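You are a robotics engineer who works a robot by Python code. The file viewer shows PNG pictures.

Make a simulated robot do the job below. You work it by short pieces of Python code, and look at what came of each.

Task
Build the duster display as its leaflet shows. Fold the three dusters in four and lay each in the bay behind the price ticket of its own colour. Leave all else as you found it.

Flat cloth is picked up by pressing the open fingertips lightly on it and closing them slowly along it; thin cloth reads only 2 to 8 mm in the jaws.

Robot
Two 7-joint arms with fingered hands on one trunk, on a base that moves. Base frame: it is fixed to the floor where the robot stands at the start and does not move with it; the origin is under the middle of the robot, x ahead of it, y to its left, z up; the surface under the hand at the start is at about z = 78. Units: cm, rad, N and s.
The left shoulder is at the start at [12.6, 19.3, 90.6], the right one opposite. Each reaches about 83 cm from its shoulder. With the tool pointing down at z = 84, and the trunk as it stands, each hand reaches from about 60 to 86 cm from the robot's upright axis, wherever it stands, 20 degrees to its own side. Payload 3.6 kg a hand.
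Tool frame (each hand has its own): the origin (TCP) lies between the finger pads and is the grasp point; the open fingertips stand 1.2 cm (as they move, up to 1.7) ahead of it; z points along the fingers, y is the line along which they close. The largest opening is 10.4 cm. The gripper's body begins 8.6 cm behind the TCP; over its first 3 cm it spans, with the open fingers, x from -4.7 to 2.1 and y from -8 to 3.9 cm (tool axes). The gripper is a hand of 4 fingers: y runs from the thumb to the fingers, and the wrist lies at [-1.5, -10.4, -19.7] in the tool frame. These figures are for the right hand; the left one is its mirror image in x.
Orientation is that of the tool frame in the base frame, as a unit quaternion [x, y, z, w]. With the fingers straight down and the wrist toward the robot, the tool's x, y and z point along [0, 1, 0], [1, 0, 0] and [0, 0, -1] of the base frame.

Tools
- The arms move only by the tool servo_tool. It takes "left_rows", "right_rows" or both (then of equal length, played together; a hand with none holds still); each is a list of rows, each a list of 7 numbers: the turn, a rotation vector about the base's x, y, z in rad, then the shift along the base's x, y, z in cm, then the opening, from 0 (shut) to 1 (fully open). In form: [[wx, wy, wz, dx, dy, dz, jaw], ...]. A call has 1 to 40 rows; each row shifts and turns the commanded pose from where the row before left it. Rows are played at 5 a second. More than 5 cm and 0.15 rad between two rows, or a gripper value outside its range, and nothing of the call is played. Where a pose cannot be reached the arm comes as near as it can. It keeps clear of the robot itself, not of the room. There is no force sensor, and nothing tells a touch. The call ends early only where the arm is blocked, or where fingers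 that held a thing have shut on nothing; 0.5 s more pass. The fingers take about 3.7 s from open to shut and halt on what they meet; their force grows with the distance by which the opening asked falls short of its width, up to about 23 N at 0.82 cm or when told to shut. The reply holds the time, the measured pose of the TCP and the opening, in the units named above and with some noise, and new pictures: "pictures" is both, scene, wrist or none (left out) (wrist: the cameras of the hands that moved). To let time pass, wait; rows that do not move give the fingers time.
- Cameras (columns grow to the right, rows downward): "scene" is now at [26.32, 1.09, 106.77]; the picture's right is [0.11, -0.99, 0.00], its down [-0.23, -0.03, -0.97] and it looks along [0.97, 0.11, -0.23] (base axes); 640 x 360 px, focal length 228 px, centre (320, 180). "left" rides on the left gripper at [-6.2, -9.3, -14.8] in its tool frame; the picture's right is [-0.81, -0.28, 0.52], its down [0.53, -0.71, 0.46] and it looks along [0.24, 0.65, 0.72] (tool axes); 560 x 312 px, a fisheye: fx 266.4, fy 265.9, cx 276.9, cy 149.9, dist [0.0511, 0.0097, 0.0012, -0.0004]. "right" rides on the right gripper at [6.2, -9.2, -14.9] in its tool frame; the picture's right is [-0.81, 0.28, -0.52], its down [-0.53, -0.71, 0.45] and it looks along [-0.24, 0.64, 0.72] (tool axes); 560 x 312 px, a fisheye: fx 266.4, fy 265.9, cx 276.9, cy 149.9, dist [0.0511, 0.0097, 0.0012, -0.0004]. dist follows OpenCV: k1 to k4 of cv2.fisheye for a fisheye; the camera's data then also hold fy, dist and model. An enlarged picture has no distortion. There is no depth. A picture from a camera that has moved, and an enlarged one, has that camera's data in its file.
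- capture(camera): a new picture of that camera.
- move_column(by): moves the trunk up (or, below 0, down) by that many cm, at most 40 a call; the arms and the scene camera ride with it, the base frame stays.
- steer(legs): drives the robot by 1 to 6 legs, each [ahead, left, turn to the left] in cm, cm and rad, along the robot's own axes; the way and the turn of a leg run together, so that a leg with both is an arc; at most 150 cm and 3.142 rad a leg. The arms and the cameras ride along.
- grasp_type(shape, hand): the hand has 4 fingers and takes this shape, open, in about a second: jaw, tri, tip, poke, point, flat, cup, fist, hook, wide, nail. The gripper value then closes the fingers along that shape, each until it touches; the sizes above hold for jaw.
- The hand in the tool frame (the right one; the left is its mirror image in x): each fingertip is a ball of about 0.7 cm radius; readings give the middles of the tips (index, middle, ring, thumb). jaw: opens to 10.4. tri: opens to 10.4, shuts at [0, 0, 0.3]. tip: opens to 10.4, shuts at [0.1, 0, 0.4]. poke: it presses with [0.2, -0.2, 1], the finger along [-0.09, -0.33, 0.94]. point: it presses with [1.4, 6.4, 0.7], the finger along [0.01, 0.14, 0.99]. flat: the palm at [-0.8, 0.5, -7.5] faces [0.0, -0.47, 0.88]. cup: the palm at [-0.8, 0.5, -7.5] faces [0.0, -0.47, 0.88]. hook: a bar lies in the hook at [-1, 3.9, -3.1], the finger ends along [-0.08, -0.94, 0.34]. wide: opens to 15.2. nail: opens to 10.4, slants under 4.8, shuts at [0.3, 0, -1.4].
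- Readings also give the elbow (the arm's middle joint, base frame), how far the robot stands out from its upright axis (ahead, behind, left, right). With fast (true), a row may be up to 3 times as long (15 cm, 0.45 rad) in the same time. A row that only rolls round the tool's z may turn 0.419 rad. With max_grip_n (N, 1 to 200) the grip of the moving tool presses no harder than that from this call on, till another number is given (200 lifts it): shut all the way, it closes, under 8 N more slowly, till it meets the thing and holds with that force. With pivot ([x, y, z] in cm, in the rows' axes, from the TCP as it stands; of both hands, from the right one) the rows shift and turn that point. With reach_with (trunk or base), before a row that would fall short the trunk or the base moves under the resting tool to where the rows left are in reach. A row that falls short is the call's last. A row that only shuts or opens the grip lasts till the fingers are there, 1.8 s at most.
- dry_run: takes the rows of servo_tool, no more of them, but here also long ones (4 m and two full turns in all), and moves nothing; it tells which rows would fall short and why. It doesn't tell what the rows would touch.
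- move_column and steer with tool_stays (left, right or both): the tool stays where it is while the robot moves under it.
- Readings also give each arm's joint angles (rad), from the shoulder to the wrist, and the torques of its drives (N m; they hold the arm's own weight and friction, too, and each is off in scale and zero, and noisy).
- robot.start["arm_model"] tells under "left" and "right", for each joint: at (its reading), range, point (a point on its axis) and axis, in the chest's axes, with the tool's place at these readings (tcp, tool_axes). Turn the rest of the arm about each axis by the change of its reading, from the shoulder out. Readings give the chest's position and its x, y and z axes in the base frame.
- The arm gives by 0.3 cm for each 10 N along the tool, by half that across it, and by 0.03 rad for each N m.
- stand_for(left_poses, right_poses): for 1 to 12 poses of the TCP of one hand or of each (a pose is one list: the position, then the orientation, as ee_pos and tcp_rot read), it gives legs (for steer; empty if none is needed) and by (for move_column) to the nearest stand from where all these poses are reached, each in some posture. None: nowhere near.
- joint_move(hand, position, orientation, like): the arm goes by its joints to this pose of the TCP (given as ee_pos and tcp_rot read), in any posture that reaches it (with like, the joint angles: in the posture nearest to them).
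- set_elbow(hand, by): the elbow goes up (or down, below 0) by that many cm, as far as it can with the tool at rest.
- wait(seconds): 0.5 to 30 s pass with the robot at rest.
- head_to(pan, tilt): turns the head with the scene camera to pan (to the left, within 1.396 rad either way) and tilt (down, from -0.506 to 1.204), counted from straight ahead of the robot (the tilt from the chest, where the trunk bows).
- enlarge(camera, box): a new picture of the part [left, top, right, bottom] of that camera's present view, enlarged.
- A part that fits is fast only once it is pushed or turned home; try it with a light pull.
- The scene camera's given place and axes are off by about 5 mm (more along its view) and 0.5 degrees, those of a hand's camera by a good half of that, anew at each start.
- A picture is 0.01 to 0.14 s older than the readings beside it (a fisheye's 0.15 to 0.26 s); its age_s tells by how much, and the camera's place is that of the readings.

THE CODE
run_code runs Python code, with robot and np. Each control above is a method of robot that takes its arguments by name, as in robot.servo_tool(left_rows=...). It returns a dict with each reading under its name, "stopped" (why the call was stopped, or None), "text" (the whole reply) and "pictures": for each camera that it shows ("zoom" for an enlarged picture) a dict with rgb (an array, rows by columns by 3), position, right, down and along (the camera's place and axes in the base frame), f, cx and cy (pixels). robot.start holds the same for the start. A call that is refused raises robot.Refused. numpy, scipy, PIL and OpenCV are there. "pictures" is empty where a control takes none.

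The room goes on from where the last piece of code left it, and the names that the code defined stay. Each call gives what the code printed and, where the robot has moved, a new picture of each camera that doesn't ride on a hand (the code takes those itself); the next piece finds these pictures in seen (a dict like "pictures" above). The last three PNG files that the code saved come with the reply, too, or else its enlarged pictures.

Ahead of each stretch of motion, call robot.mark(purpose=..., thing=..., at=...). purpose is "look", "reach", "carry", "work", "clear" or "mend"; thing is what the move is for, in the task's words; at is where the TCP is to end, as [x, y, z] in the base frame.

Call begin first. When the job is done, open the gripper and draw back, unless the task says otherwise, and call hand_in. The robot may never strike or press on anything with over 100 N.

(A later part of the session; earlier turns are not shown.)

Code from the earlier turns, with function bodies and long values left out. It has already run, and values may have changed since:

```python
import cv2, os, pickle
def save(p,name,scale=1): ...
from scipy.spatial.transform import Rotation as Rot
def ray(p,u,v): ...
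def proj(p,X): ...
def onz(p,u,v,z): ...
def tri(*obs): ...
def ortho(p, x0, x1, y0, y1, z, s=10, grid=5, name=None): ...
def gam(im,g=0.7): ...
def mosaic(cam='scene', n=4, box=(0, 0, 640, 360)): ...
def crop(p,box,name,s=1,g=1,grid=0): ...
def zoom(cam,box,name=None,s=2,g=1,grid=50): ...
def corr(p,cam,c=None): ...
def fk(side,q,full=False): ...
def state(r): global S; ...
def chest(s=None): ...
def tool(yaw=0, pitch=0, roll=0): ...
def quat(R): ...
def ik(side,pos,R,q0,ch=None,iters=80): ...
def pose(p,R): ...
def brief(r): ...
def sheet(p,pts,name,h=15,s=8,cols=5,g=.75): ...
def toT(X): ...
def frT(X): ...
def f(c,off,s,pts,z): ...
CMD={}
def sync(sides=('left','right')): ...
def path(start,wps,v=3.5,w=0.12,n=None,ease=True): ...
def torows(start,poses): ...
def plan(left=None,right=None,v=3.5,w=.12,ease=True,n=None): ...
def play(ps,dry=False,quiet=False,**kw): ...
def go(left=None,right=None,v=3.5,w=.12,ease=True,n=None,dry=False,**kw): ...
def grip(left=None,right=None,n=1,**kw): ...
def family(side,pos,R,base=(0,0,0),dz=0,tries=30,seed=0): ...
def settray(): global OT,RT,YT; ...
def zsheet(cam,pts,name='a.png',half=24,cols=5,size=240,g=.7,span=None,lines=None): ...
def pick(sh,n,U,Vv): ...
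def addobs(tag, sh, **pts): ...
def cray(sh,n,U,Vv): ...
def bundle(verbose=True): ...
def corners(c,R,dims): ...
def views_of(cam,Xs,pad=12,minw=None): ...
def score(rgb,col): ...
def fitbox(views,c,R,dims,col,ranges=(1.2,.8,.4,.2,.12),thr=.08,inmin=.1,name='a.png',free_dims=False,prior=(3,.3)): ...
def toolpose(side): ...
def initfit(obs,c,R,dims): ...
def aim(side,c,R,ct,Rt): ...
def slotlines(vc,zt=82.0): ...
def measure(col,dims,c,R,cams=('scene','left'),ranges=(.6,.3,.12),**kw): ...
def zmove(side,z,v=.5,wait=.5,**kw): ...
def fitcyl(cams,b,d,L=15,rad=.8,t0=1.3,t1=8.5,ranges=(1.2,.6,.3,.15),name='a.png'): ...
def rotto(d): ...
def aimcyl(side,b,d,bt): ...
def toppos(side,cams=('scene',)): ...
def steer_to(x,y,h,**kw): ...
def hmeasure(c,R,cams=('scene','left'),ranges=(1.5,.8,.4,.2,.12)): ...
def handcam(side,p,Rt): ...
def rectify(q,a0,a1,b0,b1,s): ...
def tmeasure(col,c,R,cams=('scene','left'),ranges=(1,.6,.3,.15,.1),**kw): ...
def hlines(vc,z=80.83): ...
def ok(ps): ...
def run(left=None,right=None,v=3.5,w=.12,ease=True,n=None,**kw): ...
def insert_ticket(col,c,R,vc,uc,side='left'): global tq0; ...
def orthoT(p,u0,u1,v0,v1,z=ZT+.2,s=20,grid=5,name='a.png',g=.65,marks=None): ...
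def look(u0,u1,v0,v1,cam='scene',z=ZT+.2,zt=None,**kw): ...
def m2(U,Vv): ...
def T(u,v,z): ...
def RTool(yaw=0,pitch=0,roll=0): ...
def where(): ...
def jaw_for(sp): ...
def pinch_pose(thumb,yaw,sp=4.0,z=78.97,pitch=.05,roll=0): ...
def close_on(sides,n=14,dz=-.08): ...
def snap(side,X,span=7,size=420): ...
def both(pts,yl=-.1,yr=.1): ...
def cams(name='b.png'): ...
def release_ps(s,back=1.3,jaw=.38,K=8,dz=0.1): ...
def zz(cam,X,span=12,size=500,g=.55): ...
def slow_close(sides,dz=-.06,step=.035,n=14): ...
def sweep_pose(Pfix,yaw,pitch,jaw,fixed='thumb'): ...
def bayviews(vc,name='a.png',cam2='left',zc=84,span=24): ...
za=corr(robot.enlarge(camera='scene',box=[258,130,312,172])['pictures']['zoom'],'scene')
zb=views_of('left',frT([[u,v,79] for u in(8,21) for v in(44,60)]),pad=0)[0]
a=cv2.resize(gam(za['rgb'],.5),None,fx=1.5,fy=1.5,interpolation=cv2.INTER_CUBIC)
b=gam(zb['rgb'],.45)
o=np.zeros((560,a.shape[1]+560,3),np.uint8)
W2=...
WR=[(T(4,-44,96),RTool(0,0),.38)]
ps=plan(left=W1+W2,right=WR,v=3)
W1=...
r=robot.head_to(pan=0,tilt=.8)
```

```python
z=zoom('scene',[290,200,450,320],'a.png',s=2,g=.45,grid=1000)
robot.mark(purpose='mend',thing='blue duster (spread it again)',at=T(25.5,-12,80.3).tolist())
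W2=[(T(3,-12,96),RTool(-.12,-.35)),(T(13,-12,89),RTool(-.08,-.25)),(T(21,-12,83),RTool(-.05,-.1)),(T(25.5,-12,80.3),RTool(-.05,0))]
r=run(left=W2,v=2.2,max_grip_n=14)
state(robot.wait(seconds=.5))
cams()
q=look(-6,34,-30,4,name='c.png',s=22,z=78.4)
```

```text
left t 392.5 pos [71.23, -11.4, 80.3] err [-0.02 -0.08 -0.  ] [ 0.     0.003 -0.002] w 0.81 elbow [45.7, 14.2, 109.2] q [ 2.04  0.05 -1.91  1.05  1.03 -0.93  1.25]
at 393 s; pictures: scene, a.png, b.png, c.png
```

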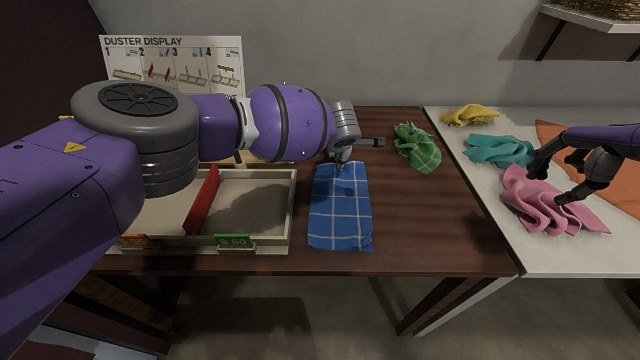

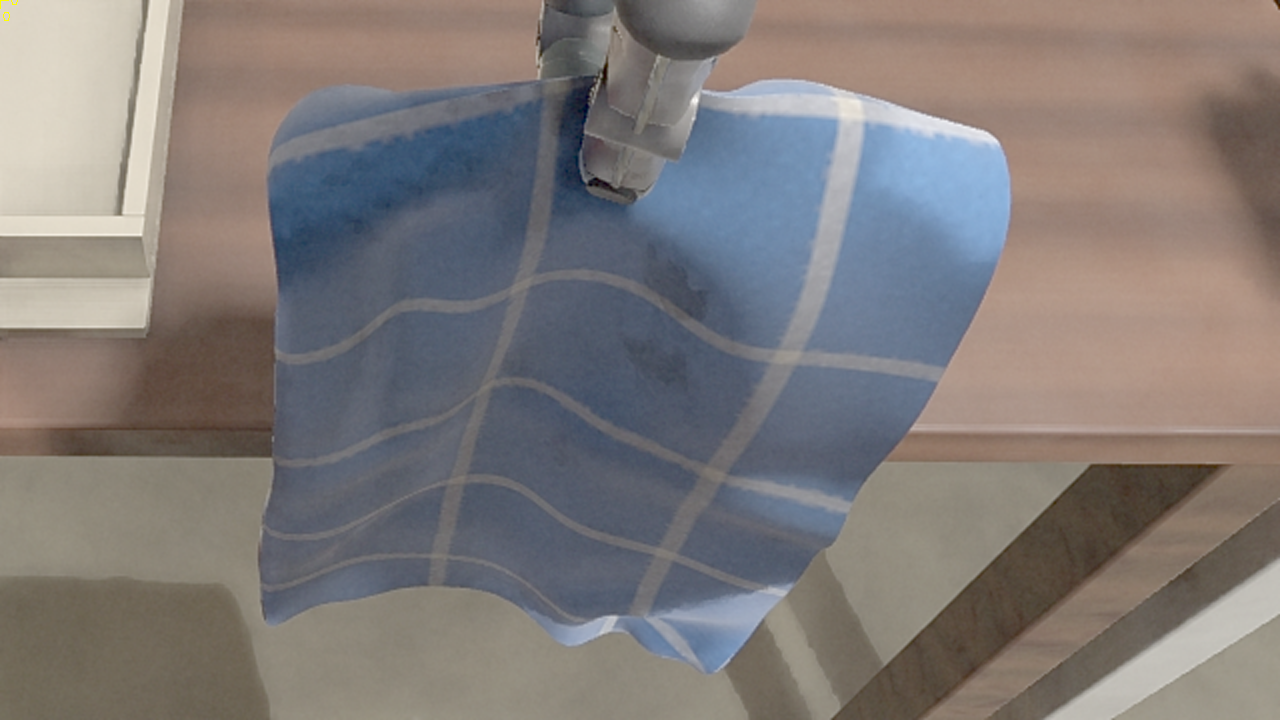

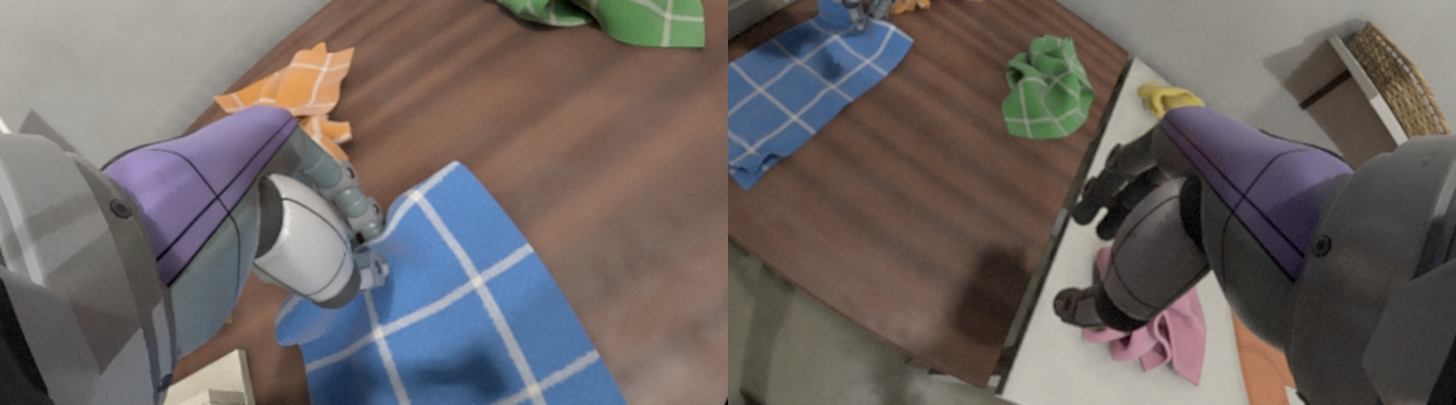

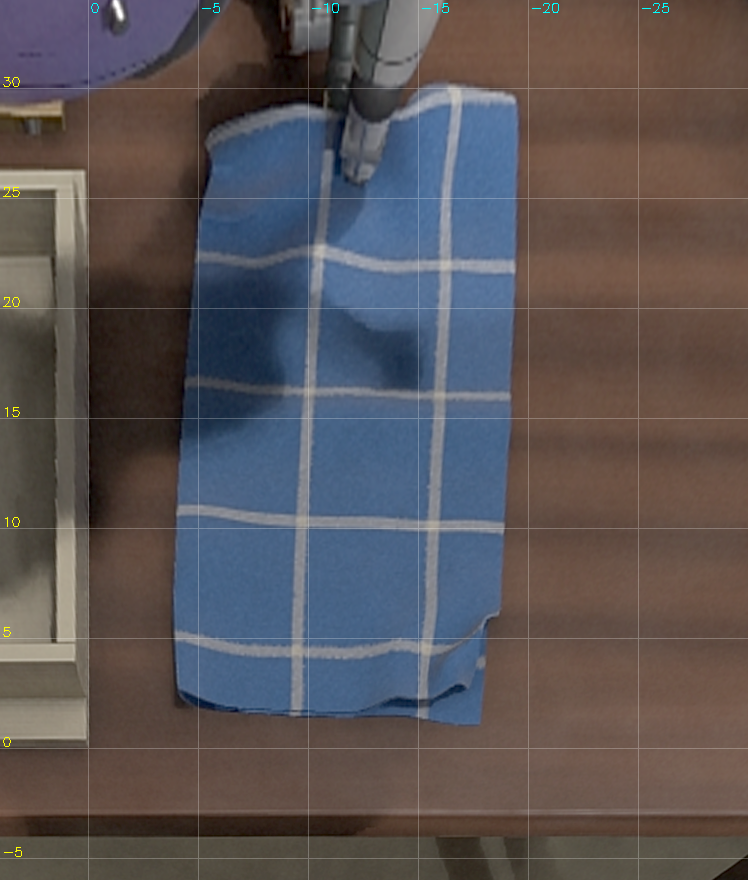

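```python
robot.mark(purpose='clear',thing='blue duster',at=T(22,-12,84).tolist())
r=run(left=[(T(26.2,-12,80.3),RTool(-.05,.5))],v=1,w=.13,quiet=True)
p,R,j=CMD['left']; y=R[:,1]
ps=[(p+y*2.2*k/6,R,.42*k/6) for k in range(1,7)]
r=play({'left':ps},quiet=True)
r=run(left=[(T(27,-12,84.5),RTool(-.05,.35),.5),(T(18,-11.6,84),RTool(-.05,.05),jaw_for(7.5))],v=2.2)
state(robot.wait(seconds=.5))
cams()
q=look(-6,34,-30,4,name='c.png',s=22,z=78.4)
save(np.hstack([zz(c,T(27,-12,78.5),16) for c in('scene','left','right')]),'a.png')
```

```text
left t 398.5 pos [63.82, -10.26, 84.06] err [0.   0.02 0.06] [-0.004  0.001 -0.003] w 5.94 elbow [46.0, 19.2, 113.2] q [ 2.16  0.21 -1.94  1.57  0.87 -1.12  1.6 ]
at 399 s; pictures: scene, b.png, c.png, a.png
```

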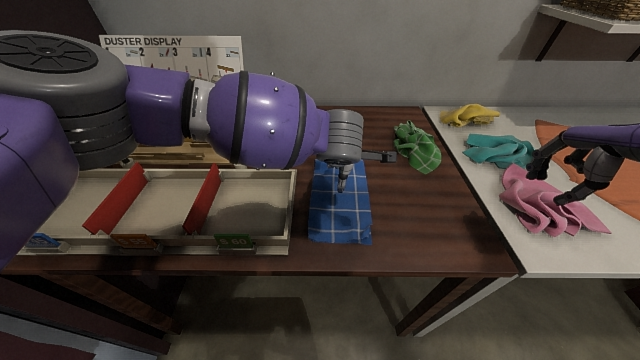

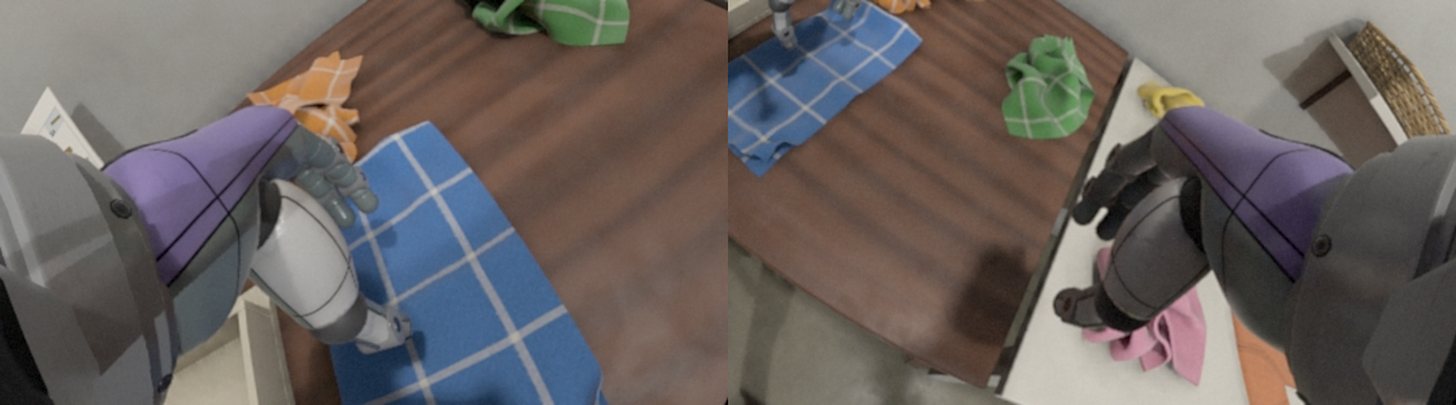

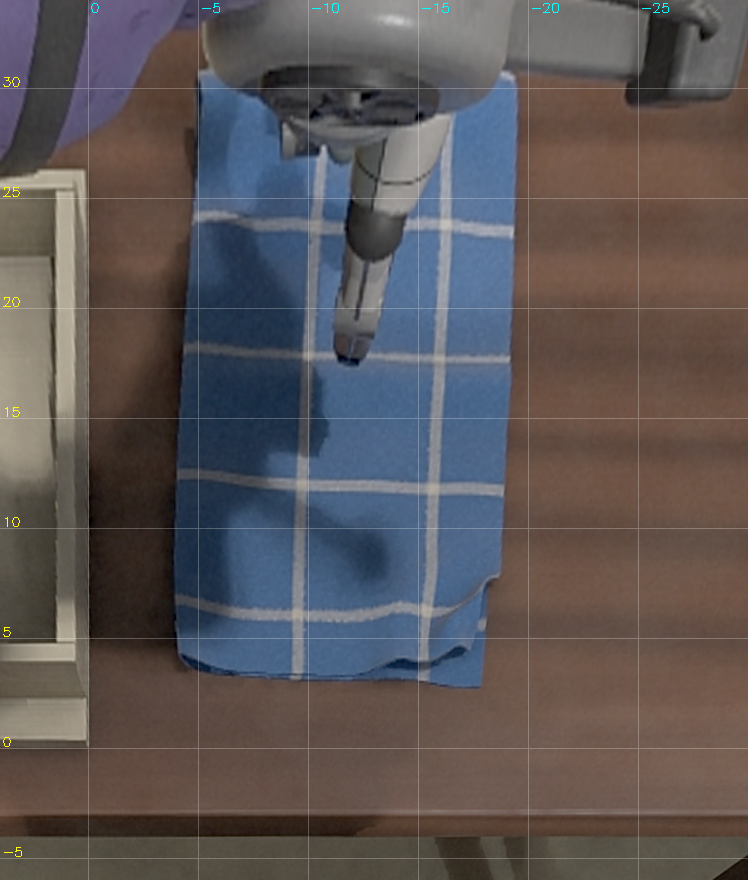

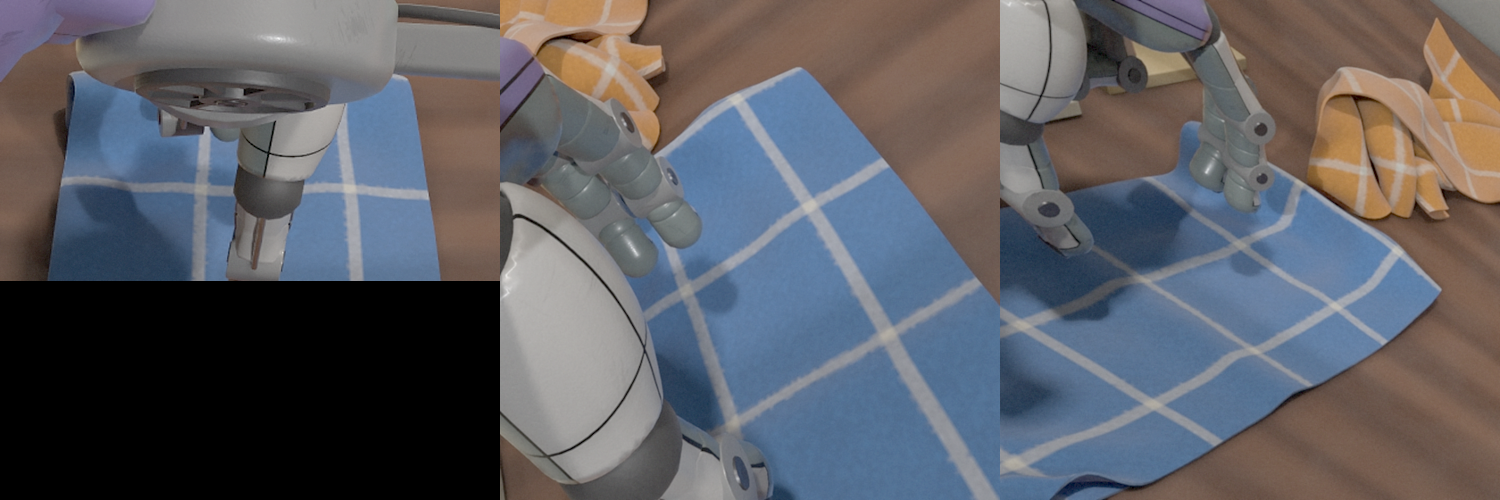

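```python
def bal_pitch(sp): return float(np.interp(sp,[1.4,3,4.5,6,7.5,9],[.05,.045,.032,.016,.01,.008]))
def bal_dz(sp): return float(np.interp(sp,[1.4,2.6,4.5,7.5],[-.1,-.07,.02,0]))
def mid_pose(u,v,yaw,z,sp): return (T(u,v,z+bal_dz(sp)),RTool(yaw,bal_pitch(sp)),max(0,jaw_for(sp)))
um,vm,ym=17.85,-11.7,-.037
robot.mark(purpose='reach',thing='blue duster (middle line)',at=T(um,vm,79.2).tolist())
r=run(left=[mid_pose(um,vm,ym,79.7,7.5)],v=1.5,quiet=True)
tq0=np.array(S['left_joint torques'])
r=run(left=[mid_pose(um,vm,ym,79.15,7.5)],v=.25)
print(S['left_fingertips'],(np.array(S['left_joint torques'])-tq0).round(2))
robot.mark(purpose='work',thing='blue duster (pinch at the middle line)',at=T(um,vm,79.2).tolist())
ps=[]
for sp in np.arange(7.5-.36,4.3,-.36): ps+=[mid_pose(um,vm,ym,79.15,sp)]*2
r=play({'left':ps},max_grip_n=14)
print(S['left_fingertips'],(np.array(S['left_joint torques'])-tq0).round(2))
q=look(-6,34,-30,4,name='c.png',s=22,z=78.4)
save(np.hstack([zz(c,T(um,-14,78.5),14) for c in('scene','left','right')]),'a.png')
```

```text
left t 401.3 pos [63.67, -10.37, 79.3] err [ 0.01 -0.01  0.15] [-0.005 -0.001  0.004] w 5.99 elbow [46.0, 18.0, 110.4] q [ 2.08  0.17 -1.97  1.48  0.84 -1.07  1.62]
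[[-0.82, 3.69, 0.52], [0.78, 3.68, 0.43], [2.48, -0.68, -5.42], [-0.01, -3.88, 0.35]] [-1.61 -0.46 -0.44 -0.48  0.16  0.   -0.08]
left t 405.0 pos [63.75, -10.41, 79.34] err [ 0.09 -0.05  0.17] [-0.005  0.004  0.004] w 3.42 elbow [46.0, 18.1, 110.3] q [ 2.07  0.17 -1.97  1.49  0.82 -1.08  1.63]
[[-0.89, 2.25, 0.42], [0.87, 2.25, 0.43], [2.48, -0.68, -5.42], [-0.03, -2.5, 0.25]] [-2.8  -0.5  -1.04  0.02  0.34 -0.08 -0.07]
at 405 s; pictures: scene, c.png, a.png
```

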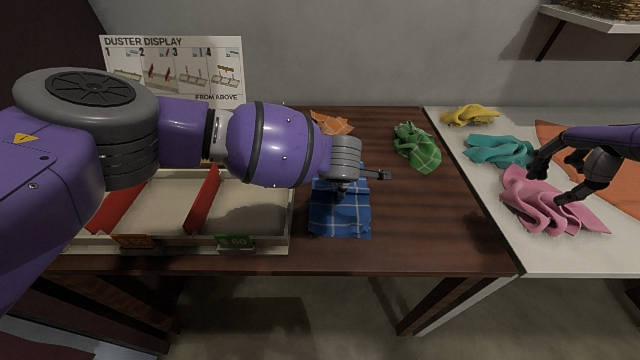

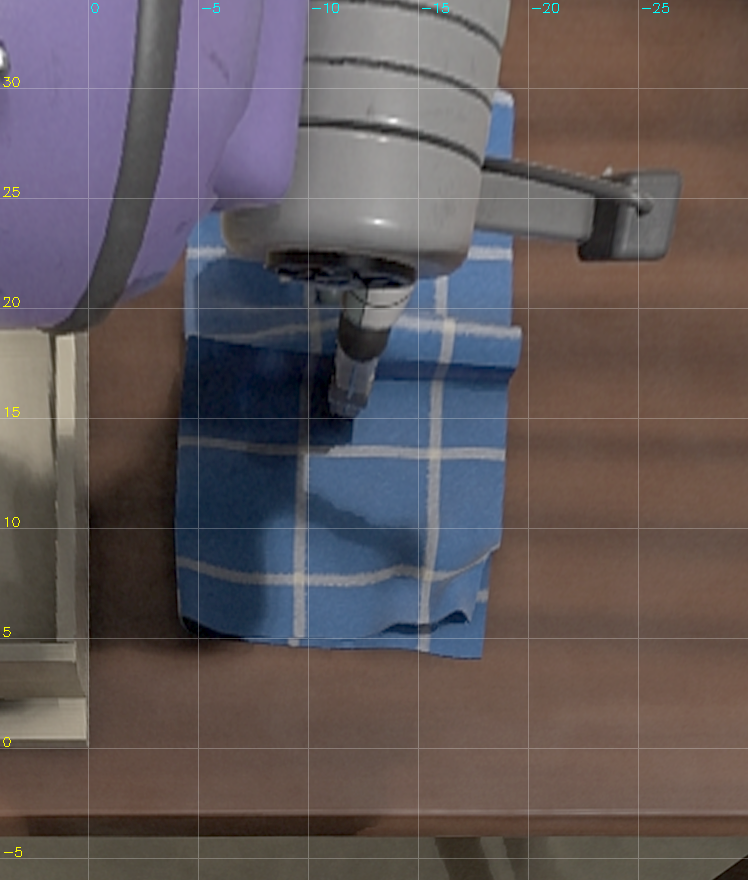

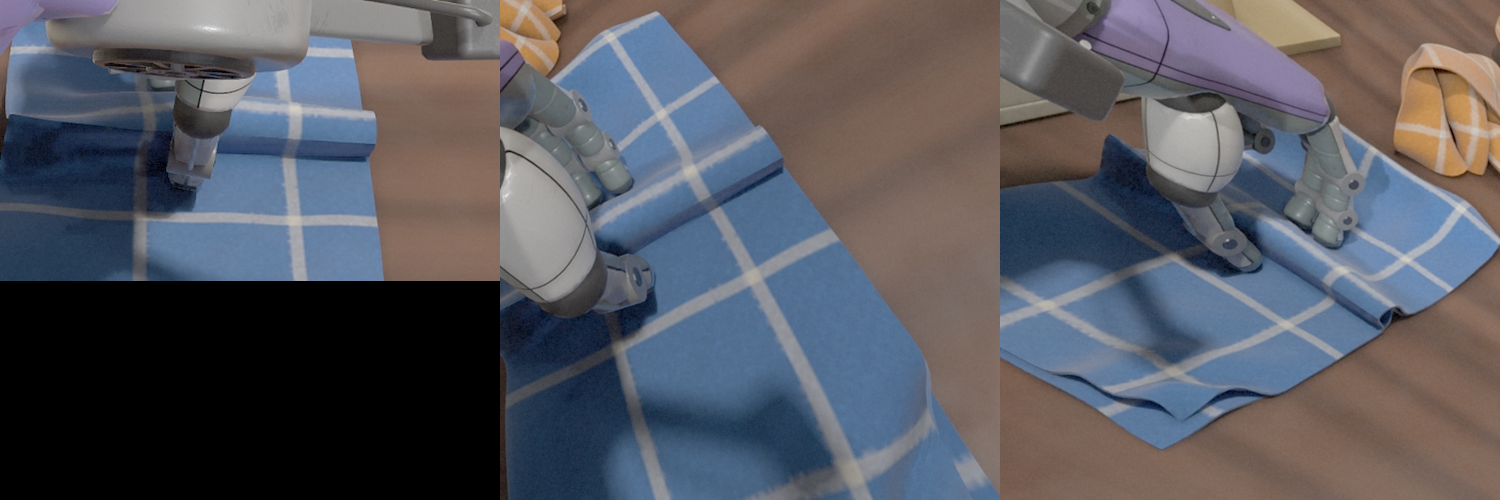

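```python
ps=[]
for sp in np.arange(4.26,1.3,-.36): ps+=[mid_pose(um,vm,ym,79.17,sp)]*2
e=mid_pose(um,vm,ym,79.17,1.35); ps+=[e]*2
r=play({'left':ps},max_grip_n=12)
print(S['left_fingertips'],(np.array(S['left_joint torques'])-tq0).round(2))
q=look(-6,34,-30,4,name='c.png',s=22,z=78.4)
save(np.hstack([zz(c,T(um,-14,78.5),14) for c in('scene','left','right')]),'a.png')
```

```text
left t 409.1 pos [63.71, -10.33, 79.26] err [0.05 0.03 0.19] [-0.005  0.005  0.004] w 0.53 elbow [46.0, 18.2, 110.2] q [ 2.07  0.18 -1.98  1.5   0.79 -1.08  1.66]
[[-0.9, 0.76, 0.41], [0.82, 0.78, 0.29], [2.55, -0.34, -6.48], [-0.15, -0.73, 0.19]] [-2.43 -0.55 -0.87  0.23  0.42  0.06 -0.03]
at 409 s; pictures: scene, c.png, a.png
```

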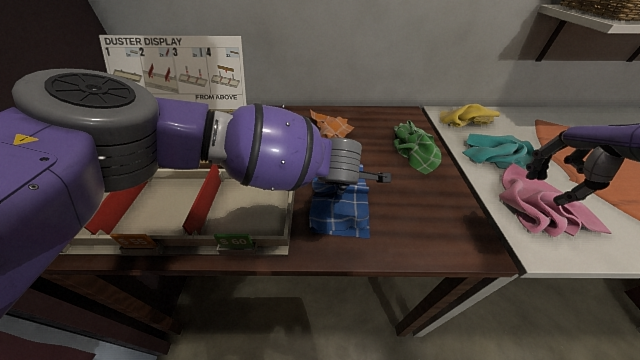

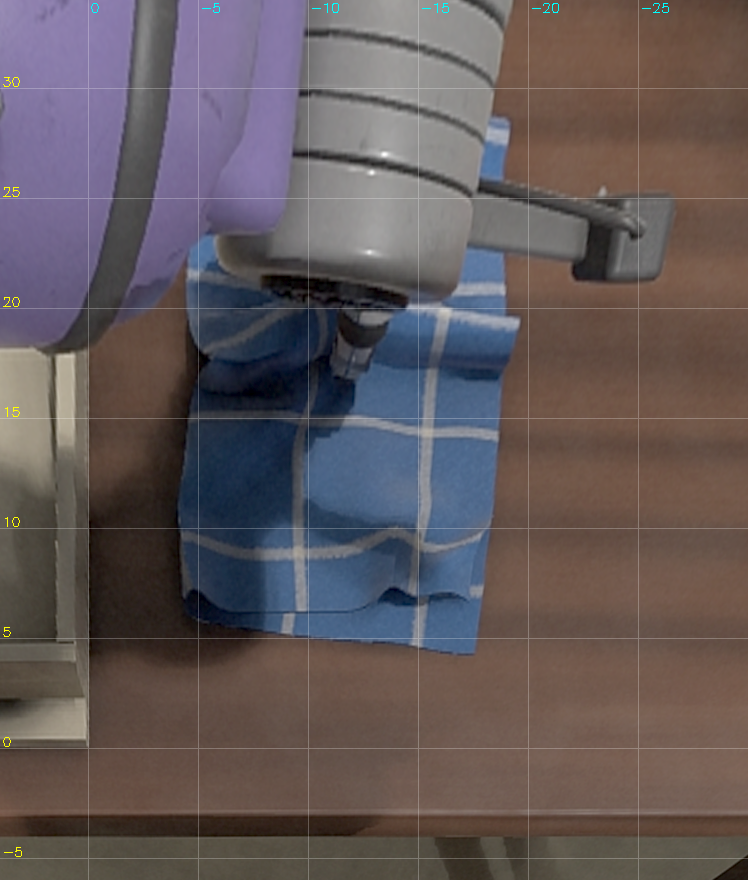

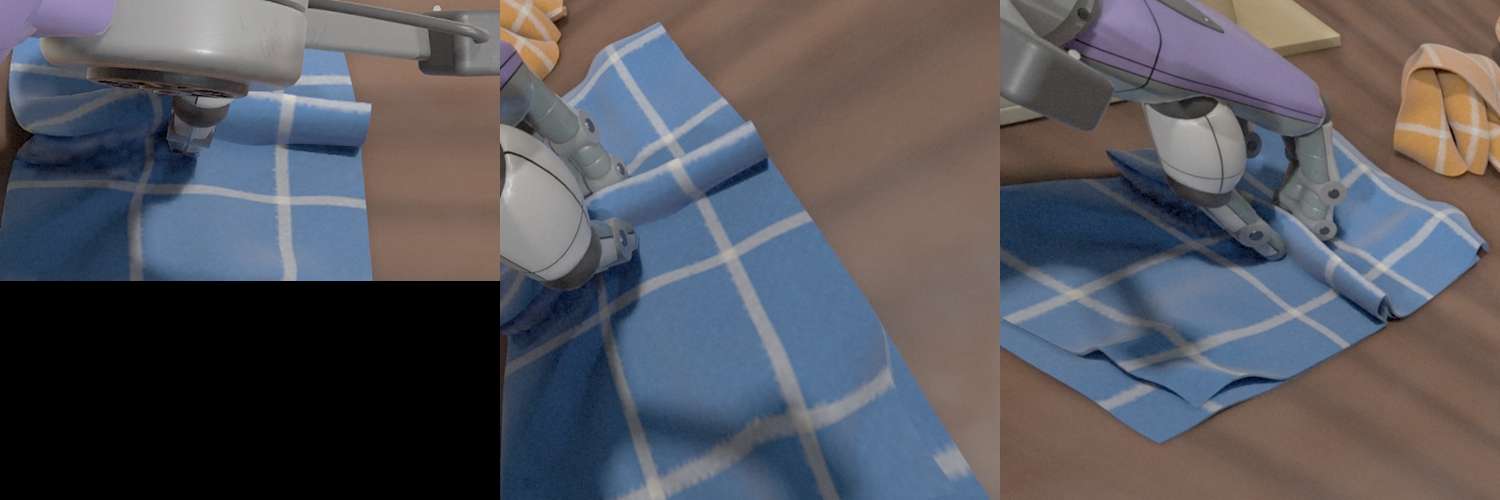

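```python
robot.mark(purpose='carry',thing='blue duster',at=T(um,vm,85).tolist())
r=run(left=[(T(um,vm,85),RTool(ym,0.02))],v=1.0,max_grip_n=12)
state(robot.wait(seconds=.5)); print(S['left_gripper_width'])
save(np.hstack([zz(c,T(um,-13,81),20) for c in('scene','left','right')]),'a.png')
```

```text
left t 411.2 pos [63.64, -10.39, 85.04] err [-0.02 -0.03  0.04] [-0.    -0.001 -0.002] w 0.53 elbow [46.0, 18.9, 113.9] q [ 2.18  0.2  -1.92  1.56  0.93 -1.14  1.57]
0.53
at 412 s; pictures: scene, a.png
```

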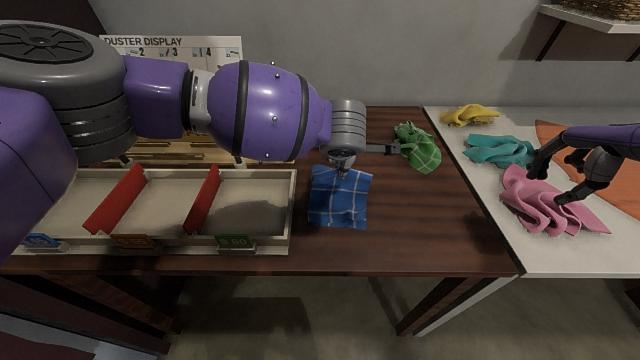

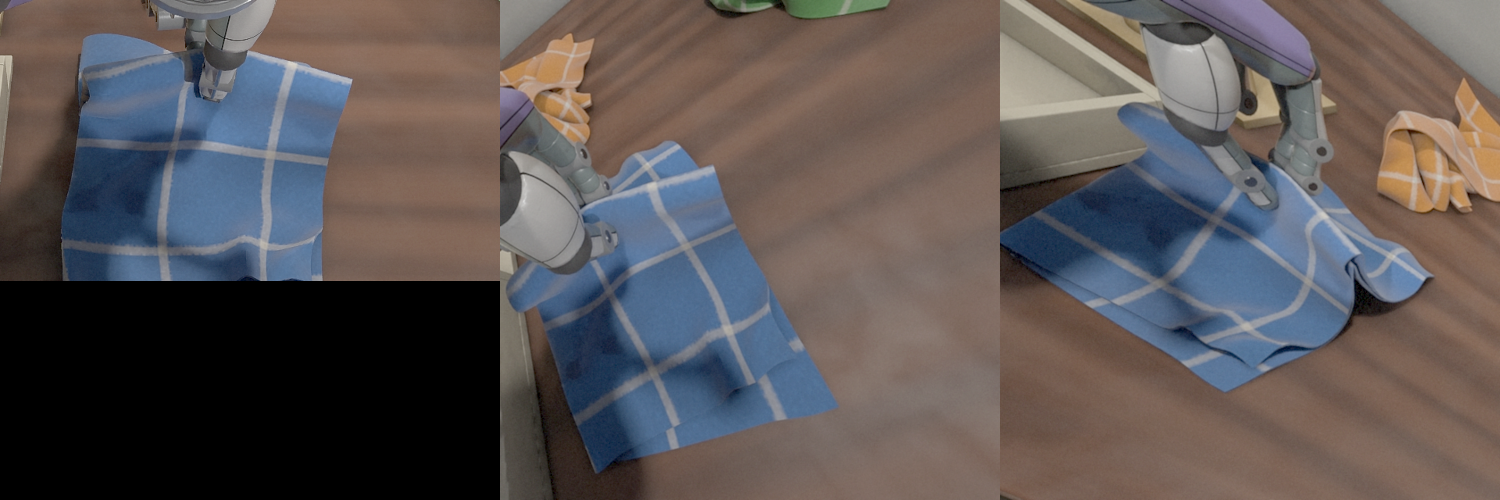

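```python
robot.mark(purpose='carry',thing='blue duster',at=T(14,-10,97).tolist())
r=run(left=[(T(um,vm,92),RTool(ym,0.02)),(T(14,-10,97),RTool(0,0.02))],v=1.6,max_grip_n=12)
state(robot.wait(seconds=.5)); print(S['left_gripper_width'])
def zzb(cam,X,half,size=560,g=.5):
    X=np.array(X,float); P=np.array([X+[a*half[0],b*half[1],c*half[2]] for a in(-1,1) for b in(-1,1) for c in(-1,1)])
    v=views_of(cam,P,pad=0)
    if not v: return np.zeros((size,size,3),np.uint8),None
    im=gam(v[0]['rgb'],g); s=size/im.shape[0]; im=cv2.resize(im,None,fx=s,fy=s,interpolation=cv2.INTER_CUBIC)
    if im.shape[1]>size: c=(im.shape[1]-size)//2; im=im[:,c:c+size]
    return im[:size],v[0]
X=np.array(S['left_ee_pos'])-[0,0,6]
save(np.hstack([zzb(c,X,(4,8,9),size=520)[0] for c in('scene','left','right')]),'a.png')
```

```text
left t 414.1 pos [59.94, -8.32, 97.01] err [-0.03  0.02  0.01] [-0.003  0.002  0.002] w 0.53 elbow [44.6, 22.4, 121.1] q [ 2.41  0.31 -1.8   1.79  1.15 -1.33  1.57]
0.53
at 416 s; pictures: scene, a.png
```

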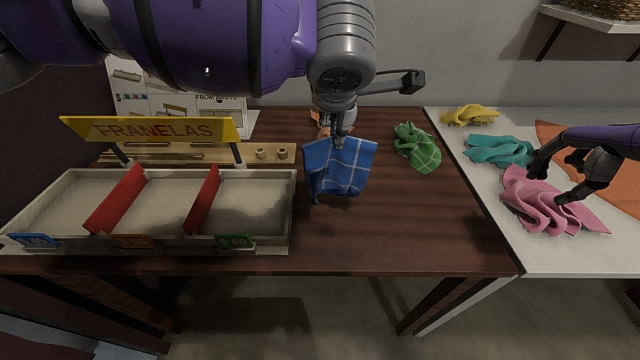

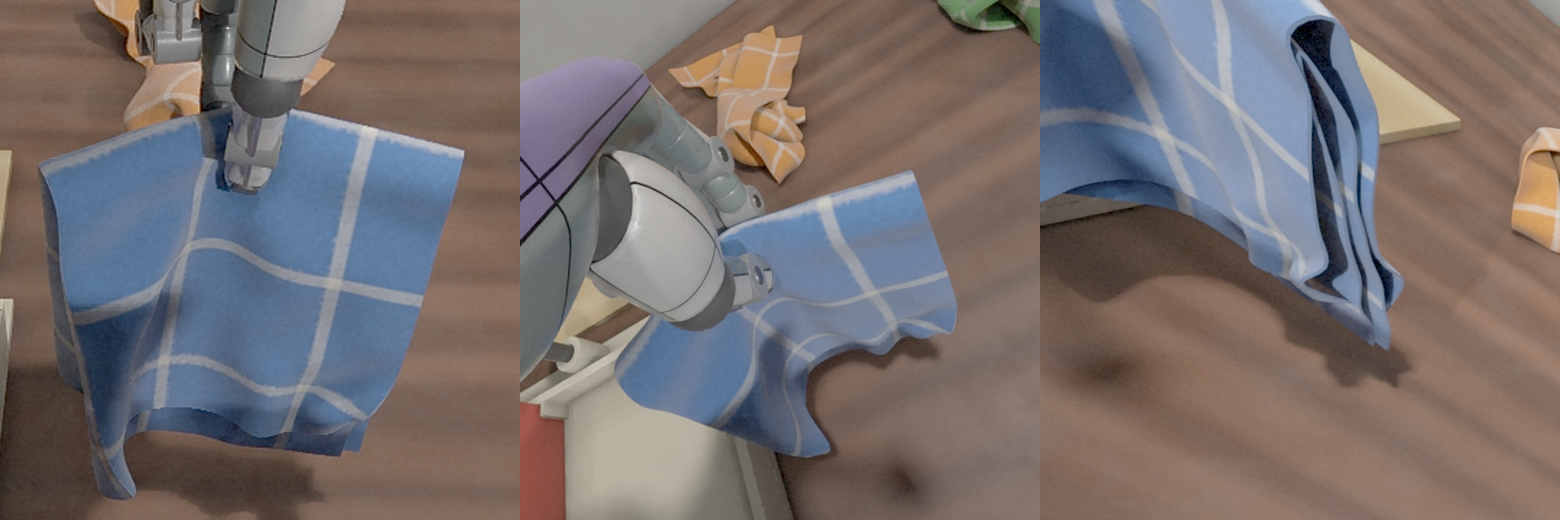

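```python
robot.mark(purpose='carry',thing='blue duster',at=T(8,49.5,97).tolist())
W=[(T(12,-5,101.5),RTool(0,-.05)),(T(10,20,102),RTool(0,-.15)),(T(9,46,101.5),RTool(0,-.3)),(T(9,49.5,97),RTool(0,-.3))]
ps=plan(left=W+[(T(7,49.5,92),RTool(0,-.3)),(T(12,49.5,86),RTool(0,-.15)),(T(17.3,49.5,80.6),RTool(0,0.05))],v=3); print(ok(ps))
r=run(left=W,v=3.2,max_grip_n=12)
r=robot.head_to(pan=.75,tilt=.75); state(r)
a,b=bayviews(49.5,zc=88)
```

```text
True
left t 421.0 pos [60.04, 51.38, 96.98] err [-0.04  0.01 -0.02] [-0.    -0.    -0.002] w 0.53 elbow [28.2, 46.1, 115.5] q [ 2.41  1.29 -1.77  1.07  1.68 -1.35 -0.24]
at 423 s; pictures: scene, a.png
```

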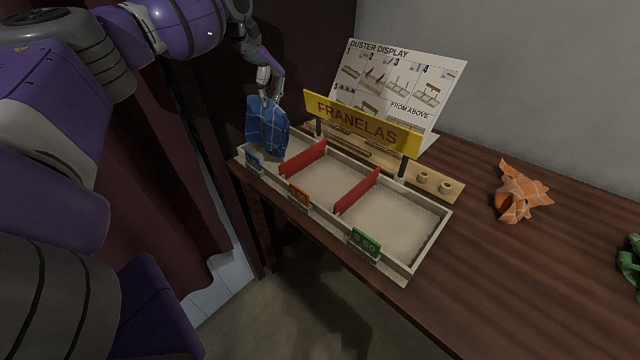

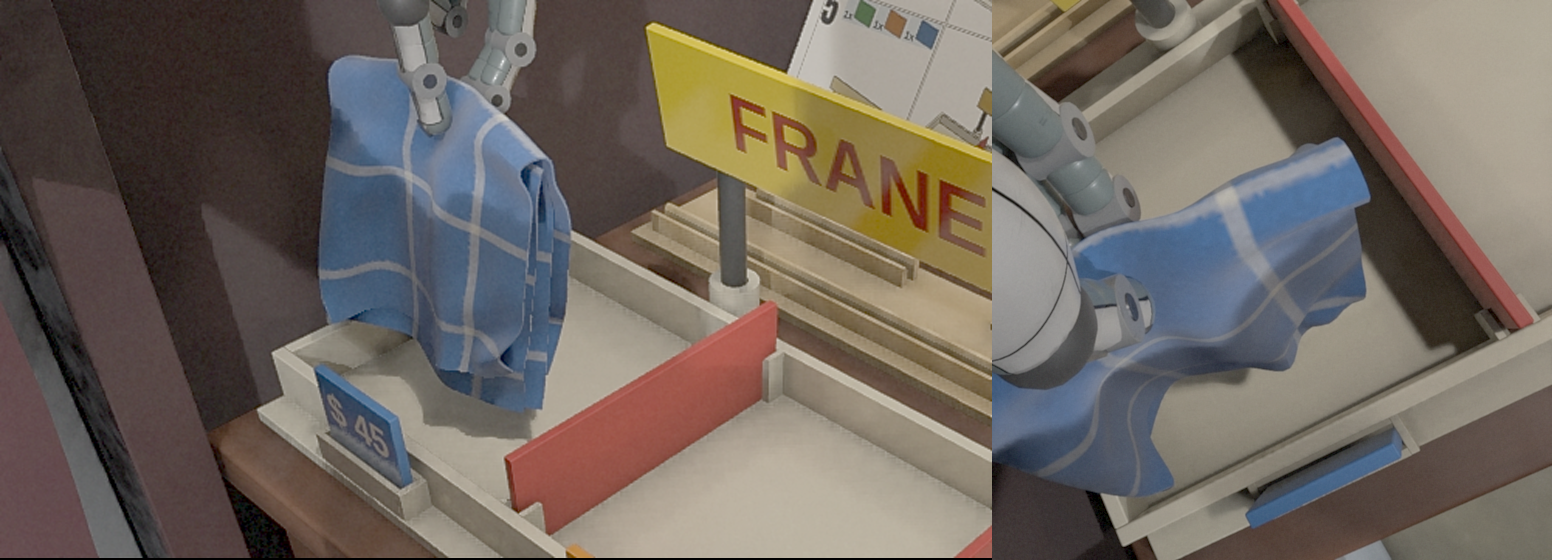

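```python
X,e=tri((a,326/1.55,320/1.55),(b,1172-992,490)); print('flare corner',toT(X),e)
X,e=tri((a,530/1.55,408/1.55),(b,1365-992,298)); print('free corner?',toT(X),e)
X,e=tri((a,445/1.55,378/1.55),(b,1288-992,370)); print('T bump',toT(X),e)
X,e=tri((a,540/1.55,160/1.55),(b,1345-992,140)); print('ridge right end',toT(X),e)
for z in(82,83,84): print(z,toT(onz(a,530/1.55,408/1.55,z)),toT(onz(a,326/1.55,320/1.55,z)))
```

```text
flare corner [ 3.11 54.82 85.73] [0.07, 0.07]
free corner? [ 6.77 43.78 83.57] [0.52, 0.52]
T bump [ 5.34 48.27 84.06] [0.15, 0.15]
ridge right end [ 8.86 42.22 97.18] [0.19, 0.19]
82 [ 8.43 45.22 82.  ] [ 5.7  60.27 82.  ]
83 [ 7.66 44.13 83.  ] [ 4.99 58.83 83.  ]
84 [ 6.88 43.04 84.  ] [ 4.29 57.38 84.  ]
at 423 s; pictures: none, as the robot has not moved
```

```python
robot.mark(purpose='carry',thing='blue duster',at=T(17.8,49.5,80.7).tolist())
W=[(T(8.4,49.5,93.4),RTool(0,-.3)),(T(10.6,49.5,90.4),RTool(0,-.27)),(T(13.8,49.5,85.8),RTool(0,-.15)),(T(16.5,49.5,82.2),RTool(0,0)),(T(17.7,49.5,80.9),RTool(0,.05))]
r=run(left=W,v=1.3,max_grip_n=12)
state(robot.wait(seconds=.5))
a,b=bayviews(49.5,zc=80)
im1=orthoT(a,-1,25,37,62,z=79.5,s=22,name=None,g=.5); im2=orthoT(b,-1,25,37,62,z=79.5,s=22,name=None)
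save(np.hstack([im1,im2]),'b.png')
```

```text
left t 427.1 pos [68.77, 50.67, 80.98] err [0.02 0.05 0.08] [-0.004  0.002  0.004] w 0.53 elbow [31.4, 44.2, 108.9] q [ 1.88  1.17 -1.7   0.87  2.08 -0.61 -0.53]
at 428 s; pictures: scene, a.png, b.png
```

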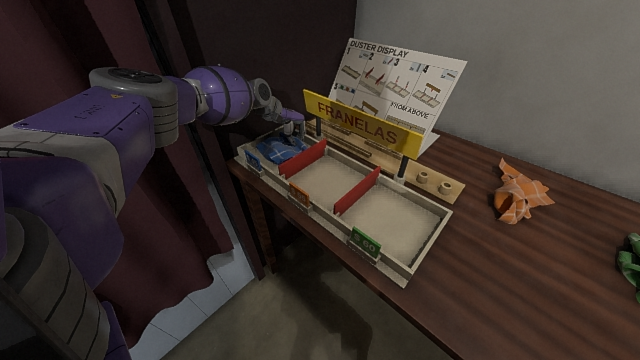

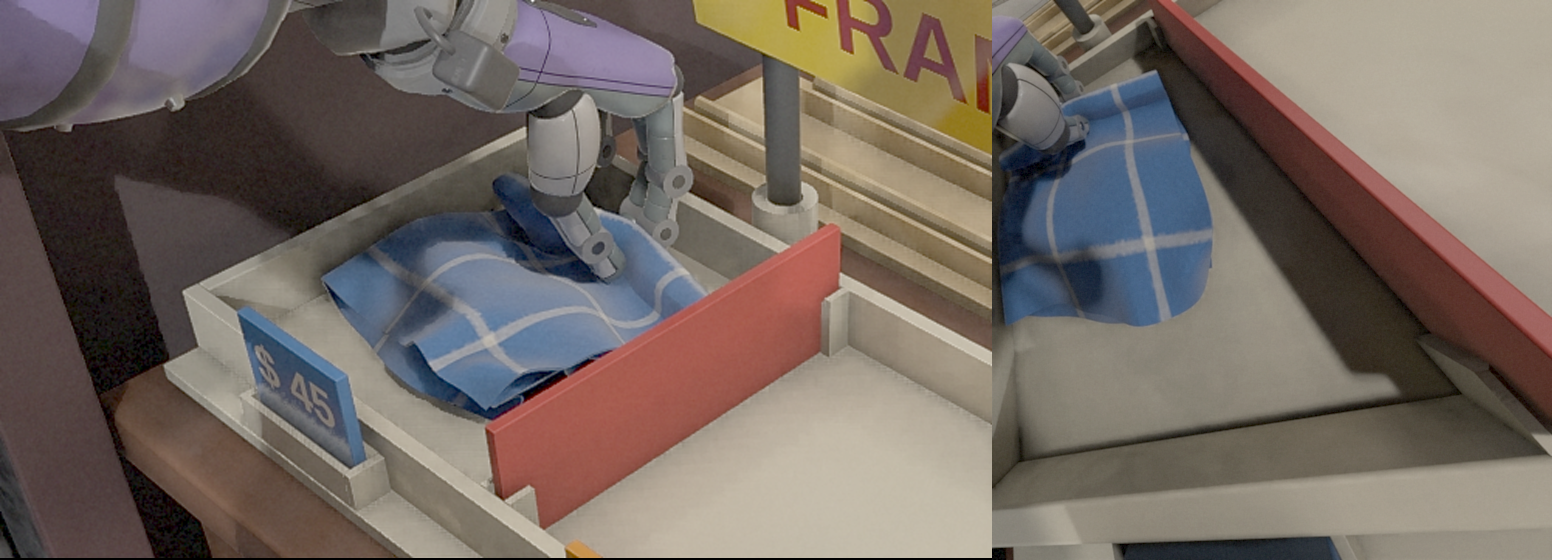

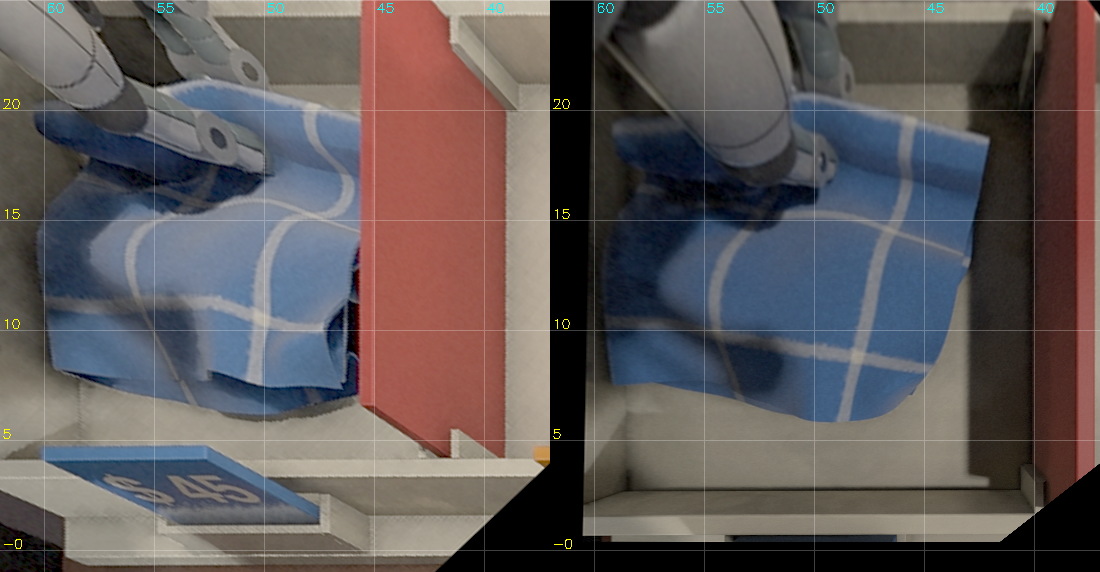

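```python
X,e=tri((a,487/1.55,342/1.55),(b,1148-992,243)); print('crossing near',toT(X),e)
X,e=tri((a,620/1.55,325/1.55),(b,1133-992,138)); print('crossing far',toT(X),e)
X,e=tri((a,445/1.55,375/1.55),(b,1163-992,322)); print('edge line',toT(X),e)
za=corr(robot.enlarge(camera='scene',box=[250,130,312,168])['pictures']['zoom'],'scene')
zb=views_of('left',frT([[u,v,80] for u in(4,19) for v in(41,58)]),pad=0)[0]
A=cv2.resize(gam(za['rgb'],.45),None,fx=1.5,fy=1.5,interpolation=cv2.INTER_CUBIC); B=gam(zb['rgb'],.45)
o=np.zeros((560,A.shape[1]+560,3),np.uint8); o[:A.shape[0],:A.shape[1]]=A; o[:,A.shape[1]:]=B
save(o,'a.png')
```

```text
crossing near [ 8.62 47.46 81.82] [0.04, 0.04]
crossing far [14.42 45.97 80.3 ] [0.13, 0.13]
edge line [ 6.25 48.04 81.22] [0.36, 0.36]
at 428 s; pictures: a.png
```

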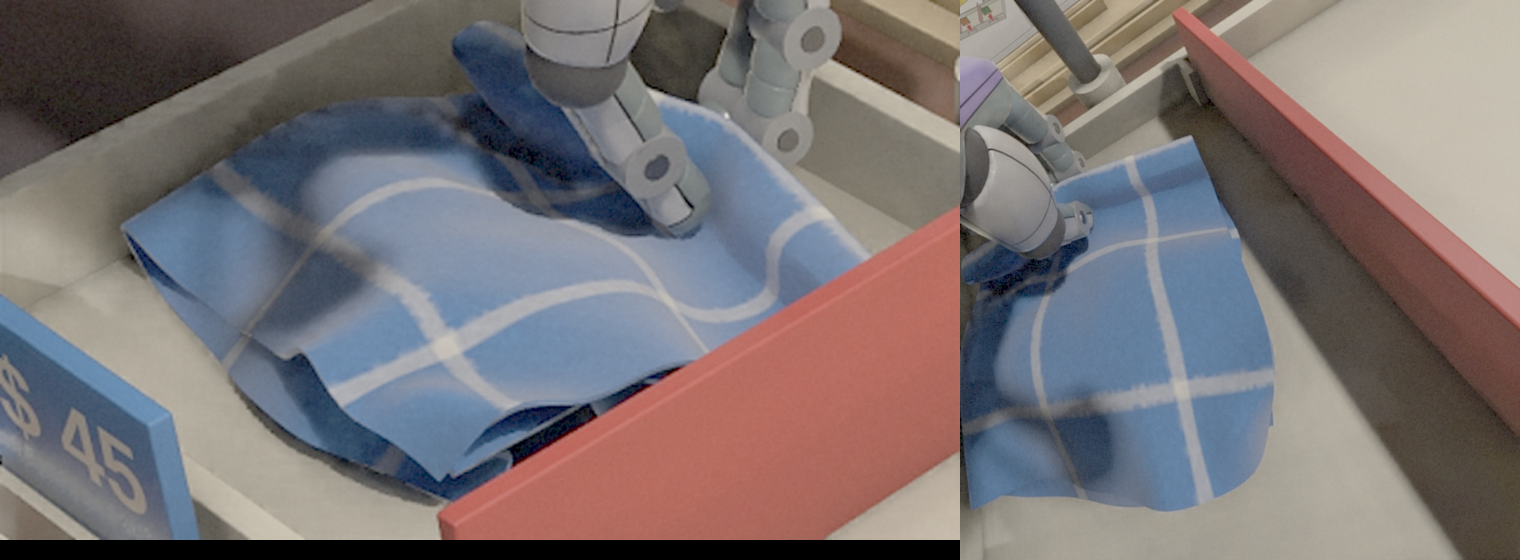

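```python
robot.mark(purpose='mend',thing='blue duster (curled lower half)',at=T(11,49.5,100).tolist())
W=[(T(14,49.5,86),RTool(0,-.05)),(T(11.5,49.5,93),RTool(0,-.1)),(T(11,49,100),RTool(-.3,-.1)),(T(11,47,101),RTool(-1.1,-.1))]
r=run(left=W,v=2.0,max_grip_n=12)
state(robot.wait(seconds=.7))
X=np.array(S['left_ee_pos'])-[0,0,6]
save(np.hstack([zzb(c,X,(6,6,9),size=700,g=.45)[0] for c in('scene','left')]),'a.png')
```

```text
left t 432.4 pos [61.76, 48.7, 101.07] err [-0.1  -0.01  0.07] [ 0.    -0.     0.029] w 0.53 elbow [37.5, 39.0, 117.2] q [ 2.32  0.91 -1.52  0.26  1.96 -1.81 -1.62]
at 433 s; pictures: scene, a.png
```

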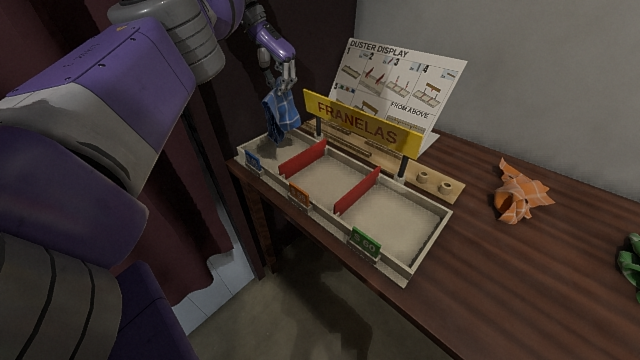

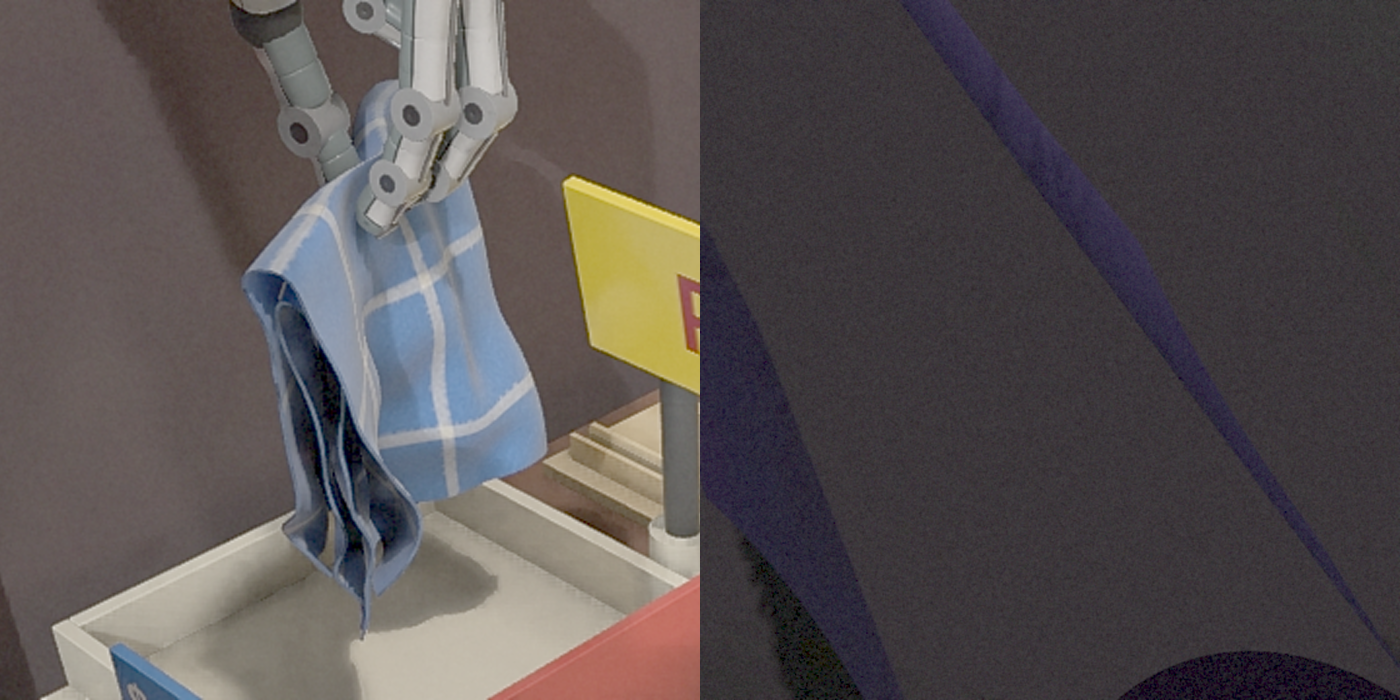

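```python
zs=corr(robot.enlarge(camera='scene',box=[240,70,330,160])['pictures']['zoom'],'scene')
im,vv=zzb('scene',np.array(S['left_ee_pos'])-[0,0,6],(6,6,9),size=700,g=.45)
s_=700/360; off=(640*s_-700)/2
def px(x,y): return (x+off)/s_,y/s_
P=np.array(S['left_ee_pos']); Rm=Rot.from_quat(S['left_tcp_rot']).as_matrix()
for z in(87,88,89,90):
    X=onz(vv,*px(546,448),z); print(z,toT(X),(Rm.T@(X-P)).round(1))
robot.mark(purpose='mend',thing='blue duster (lay it again)',at=T(8,49.5,95).tolist())
W=[(T(10,49,100.5),RTool(-.3,-.2)),(T(8.5,49.5,99),RTool(.2,-.45))]
r=run(left=W,v=2.0,max_grip_n=12)
state(robot.wait(seconds=.7))
a,b=bayviews(49.5,zc=92)
```

```text
87 [19.88 48.9  87.  ] [ 8.8  4.  13.7]
88 [18.69 47.56 88.  ] [ 7.1  4.5 12.7]
89 [17.51 46.23 89.  ] [ 5.4  5.  11.6]
90 [16.32 44.89 90.  ] [ 3.7  5.5 10.6]
left t 436.8 pos [59.57, 51.44, 99.03] err [-0.01  0.03  0.03] [0.008 0.001 0.028] w 0.53 elbow [31.2, 44.3, 116.9] q [ 2.45  1.17 -1.79  0.9   1.62 -1.52 -0.05]
at 438 s; pictures: scene, a.png
```

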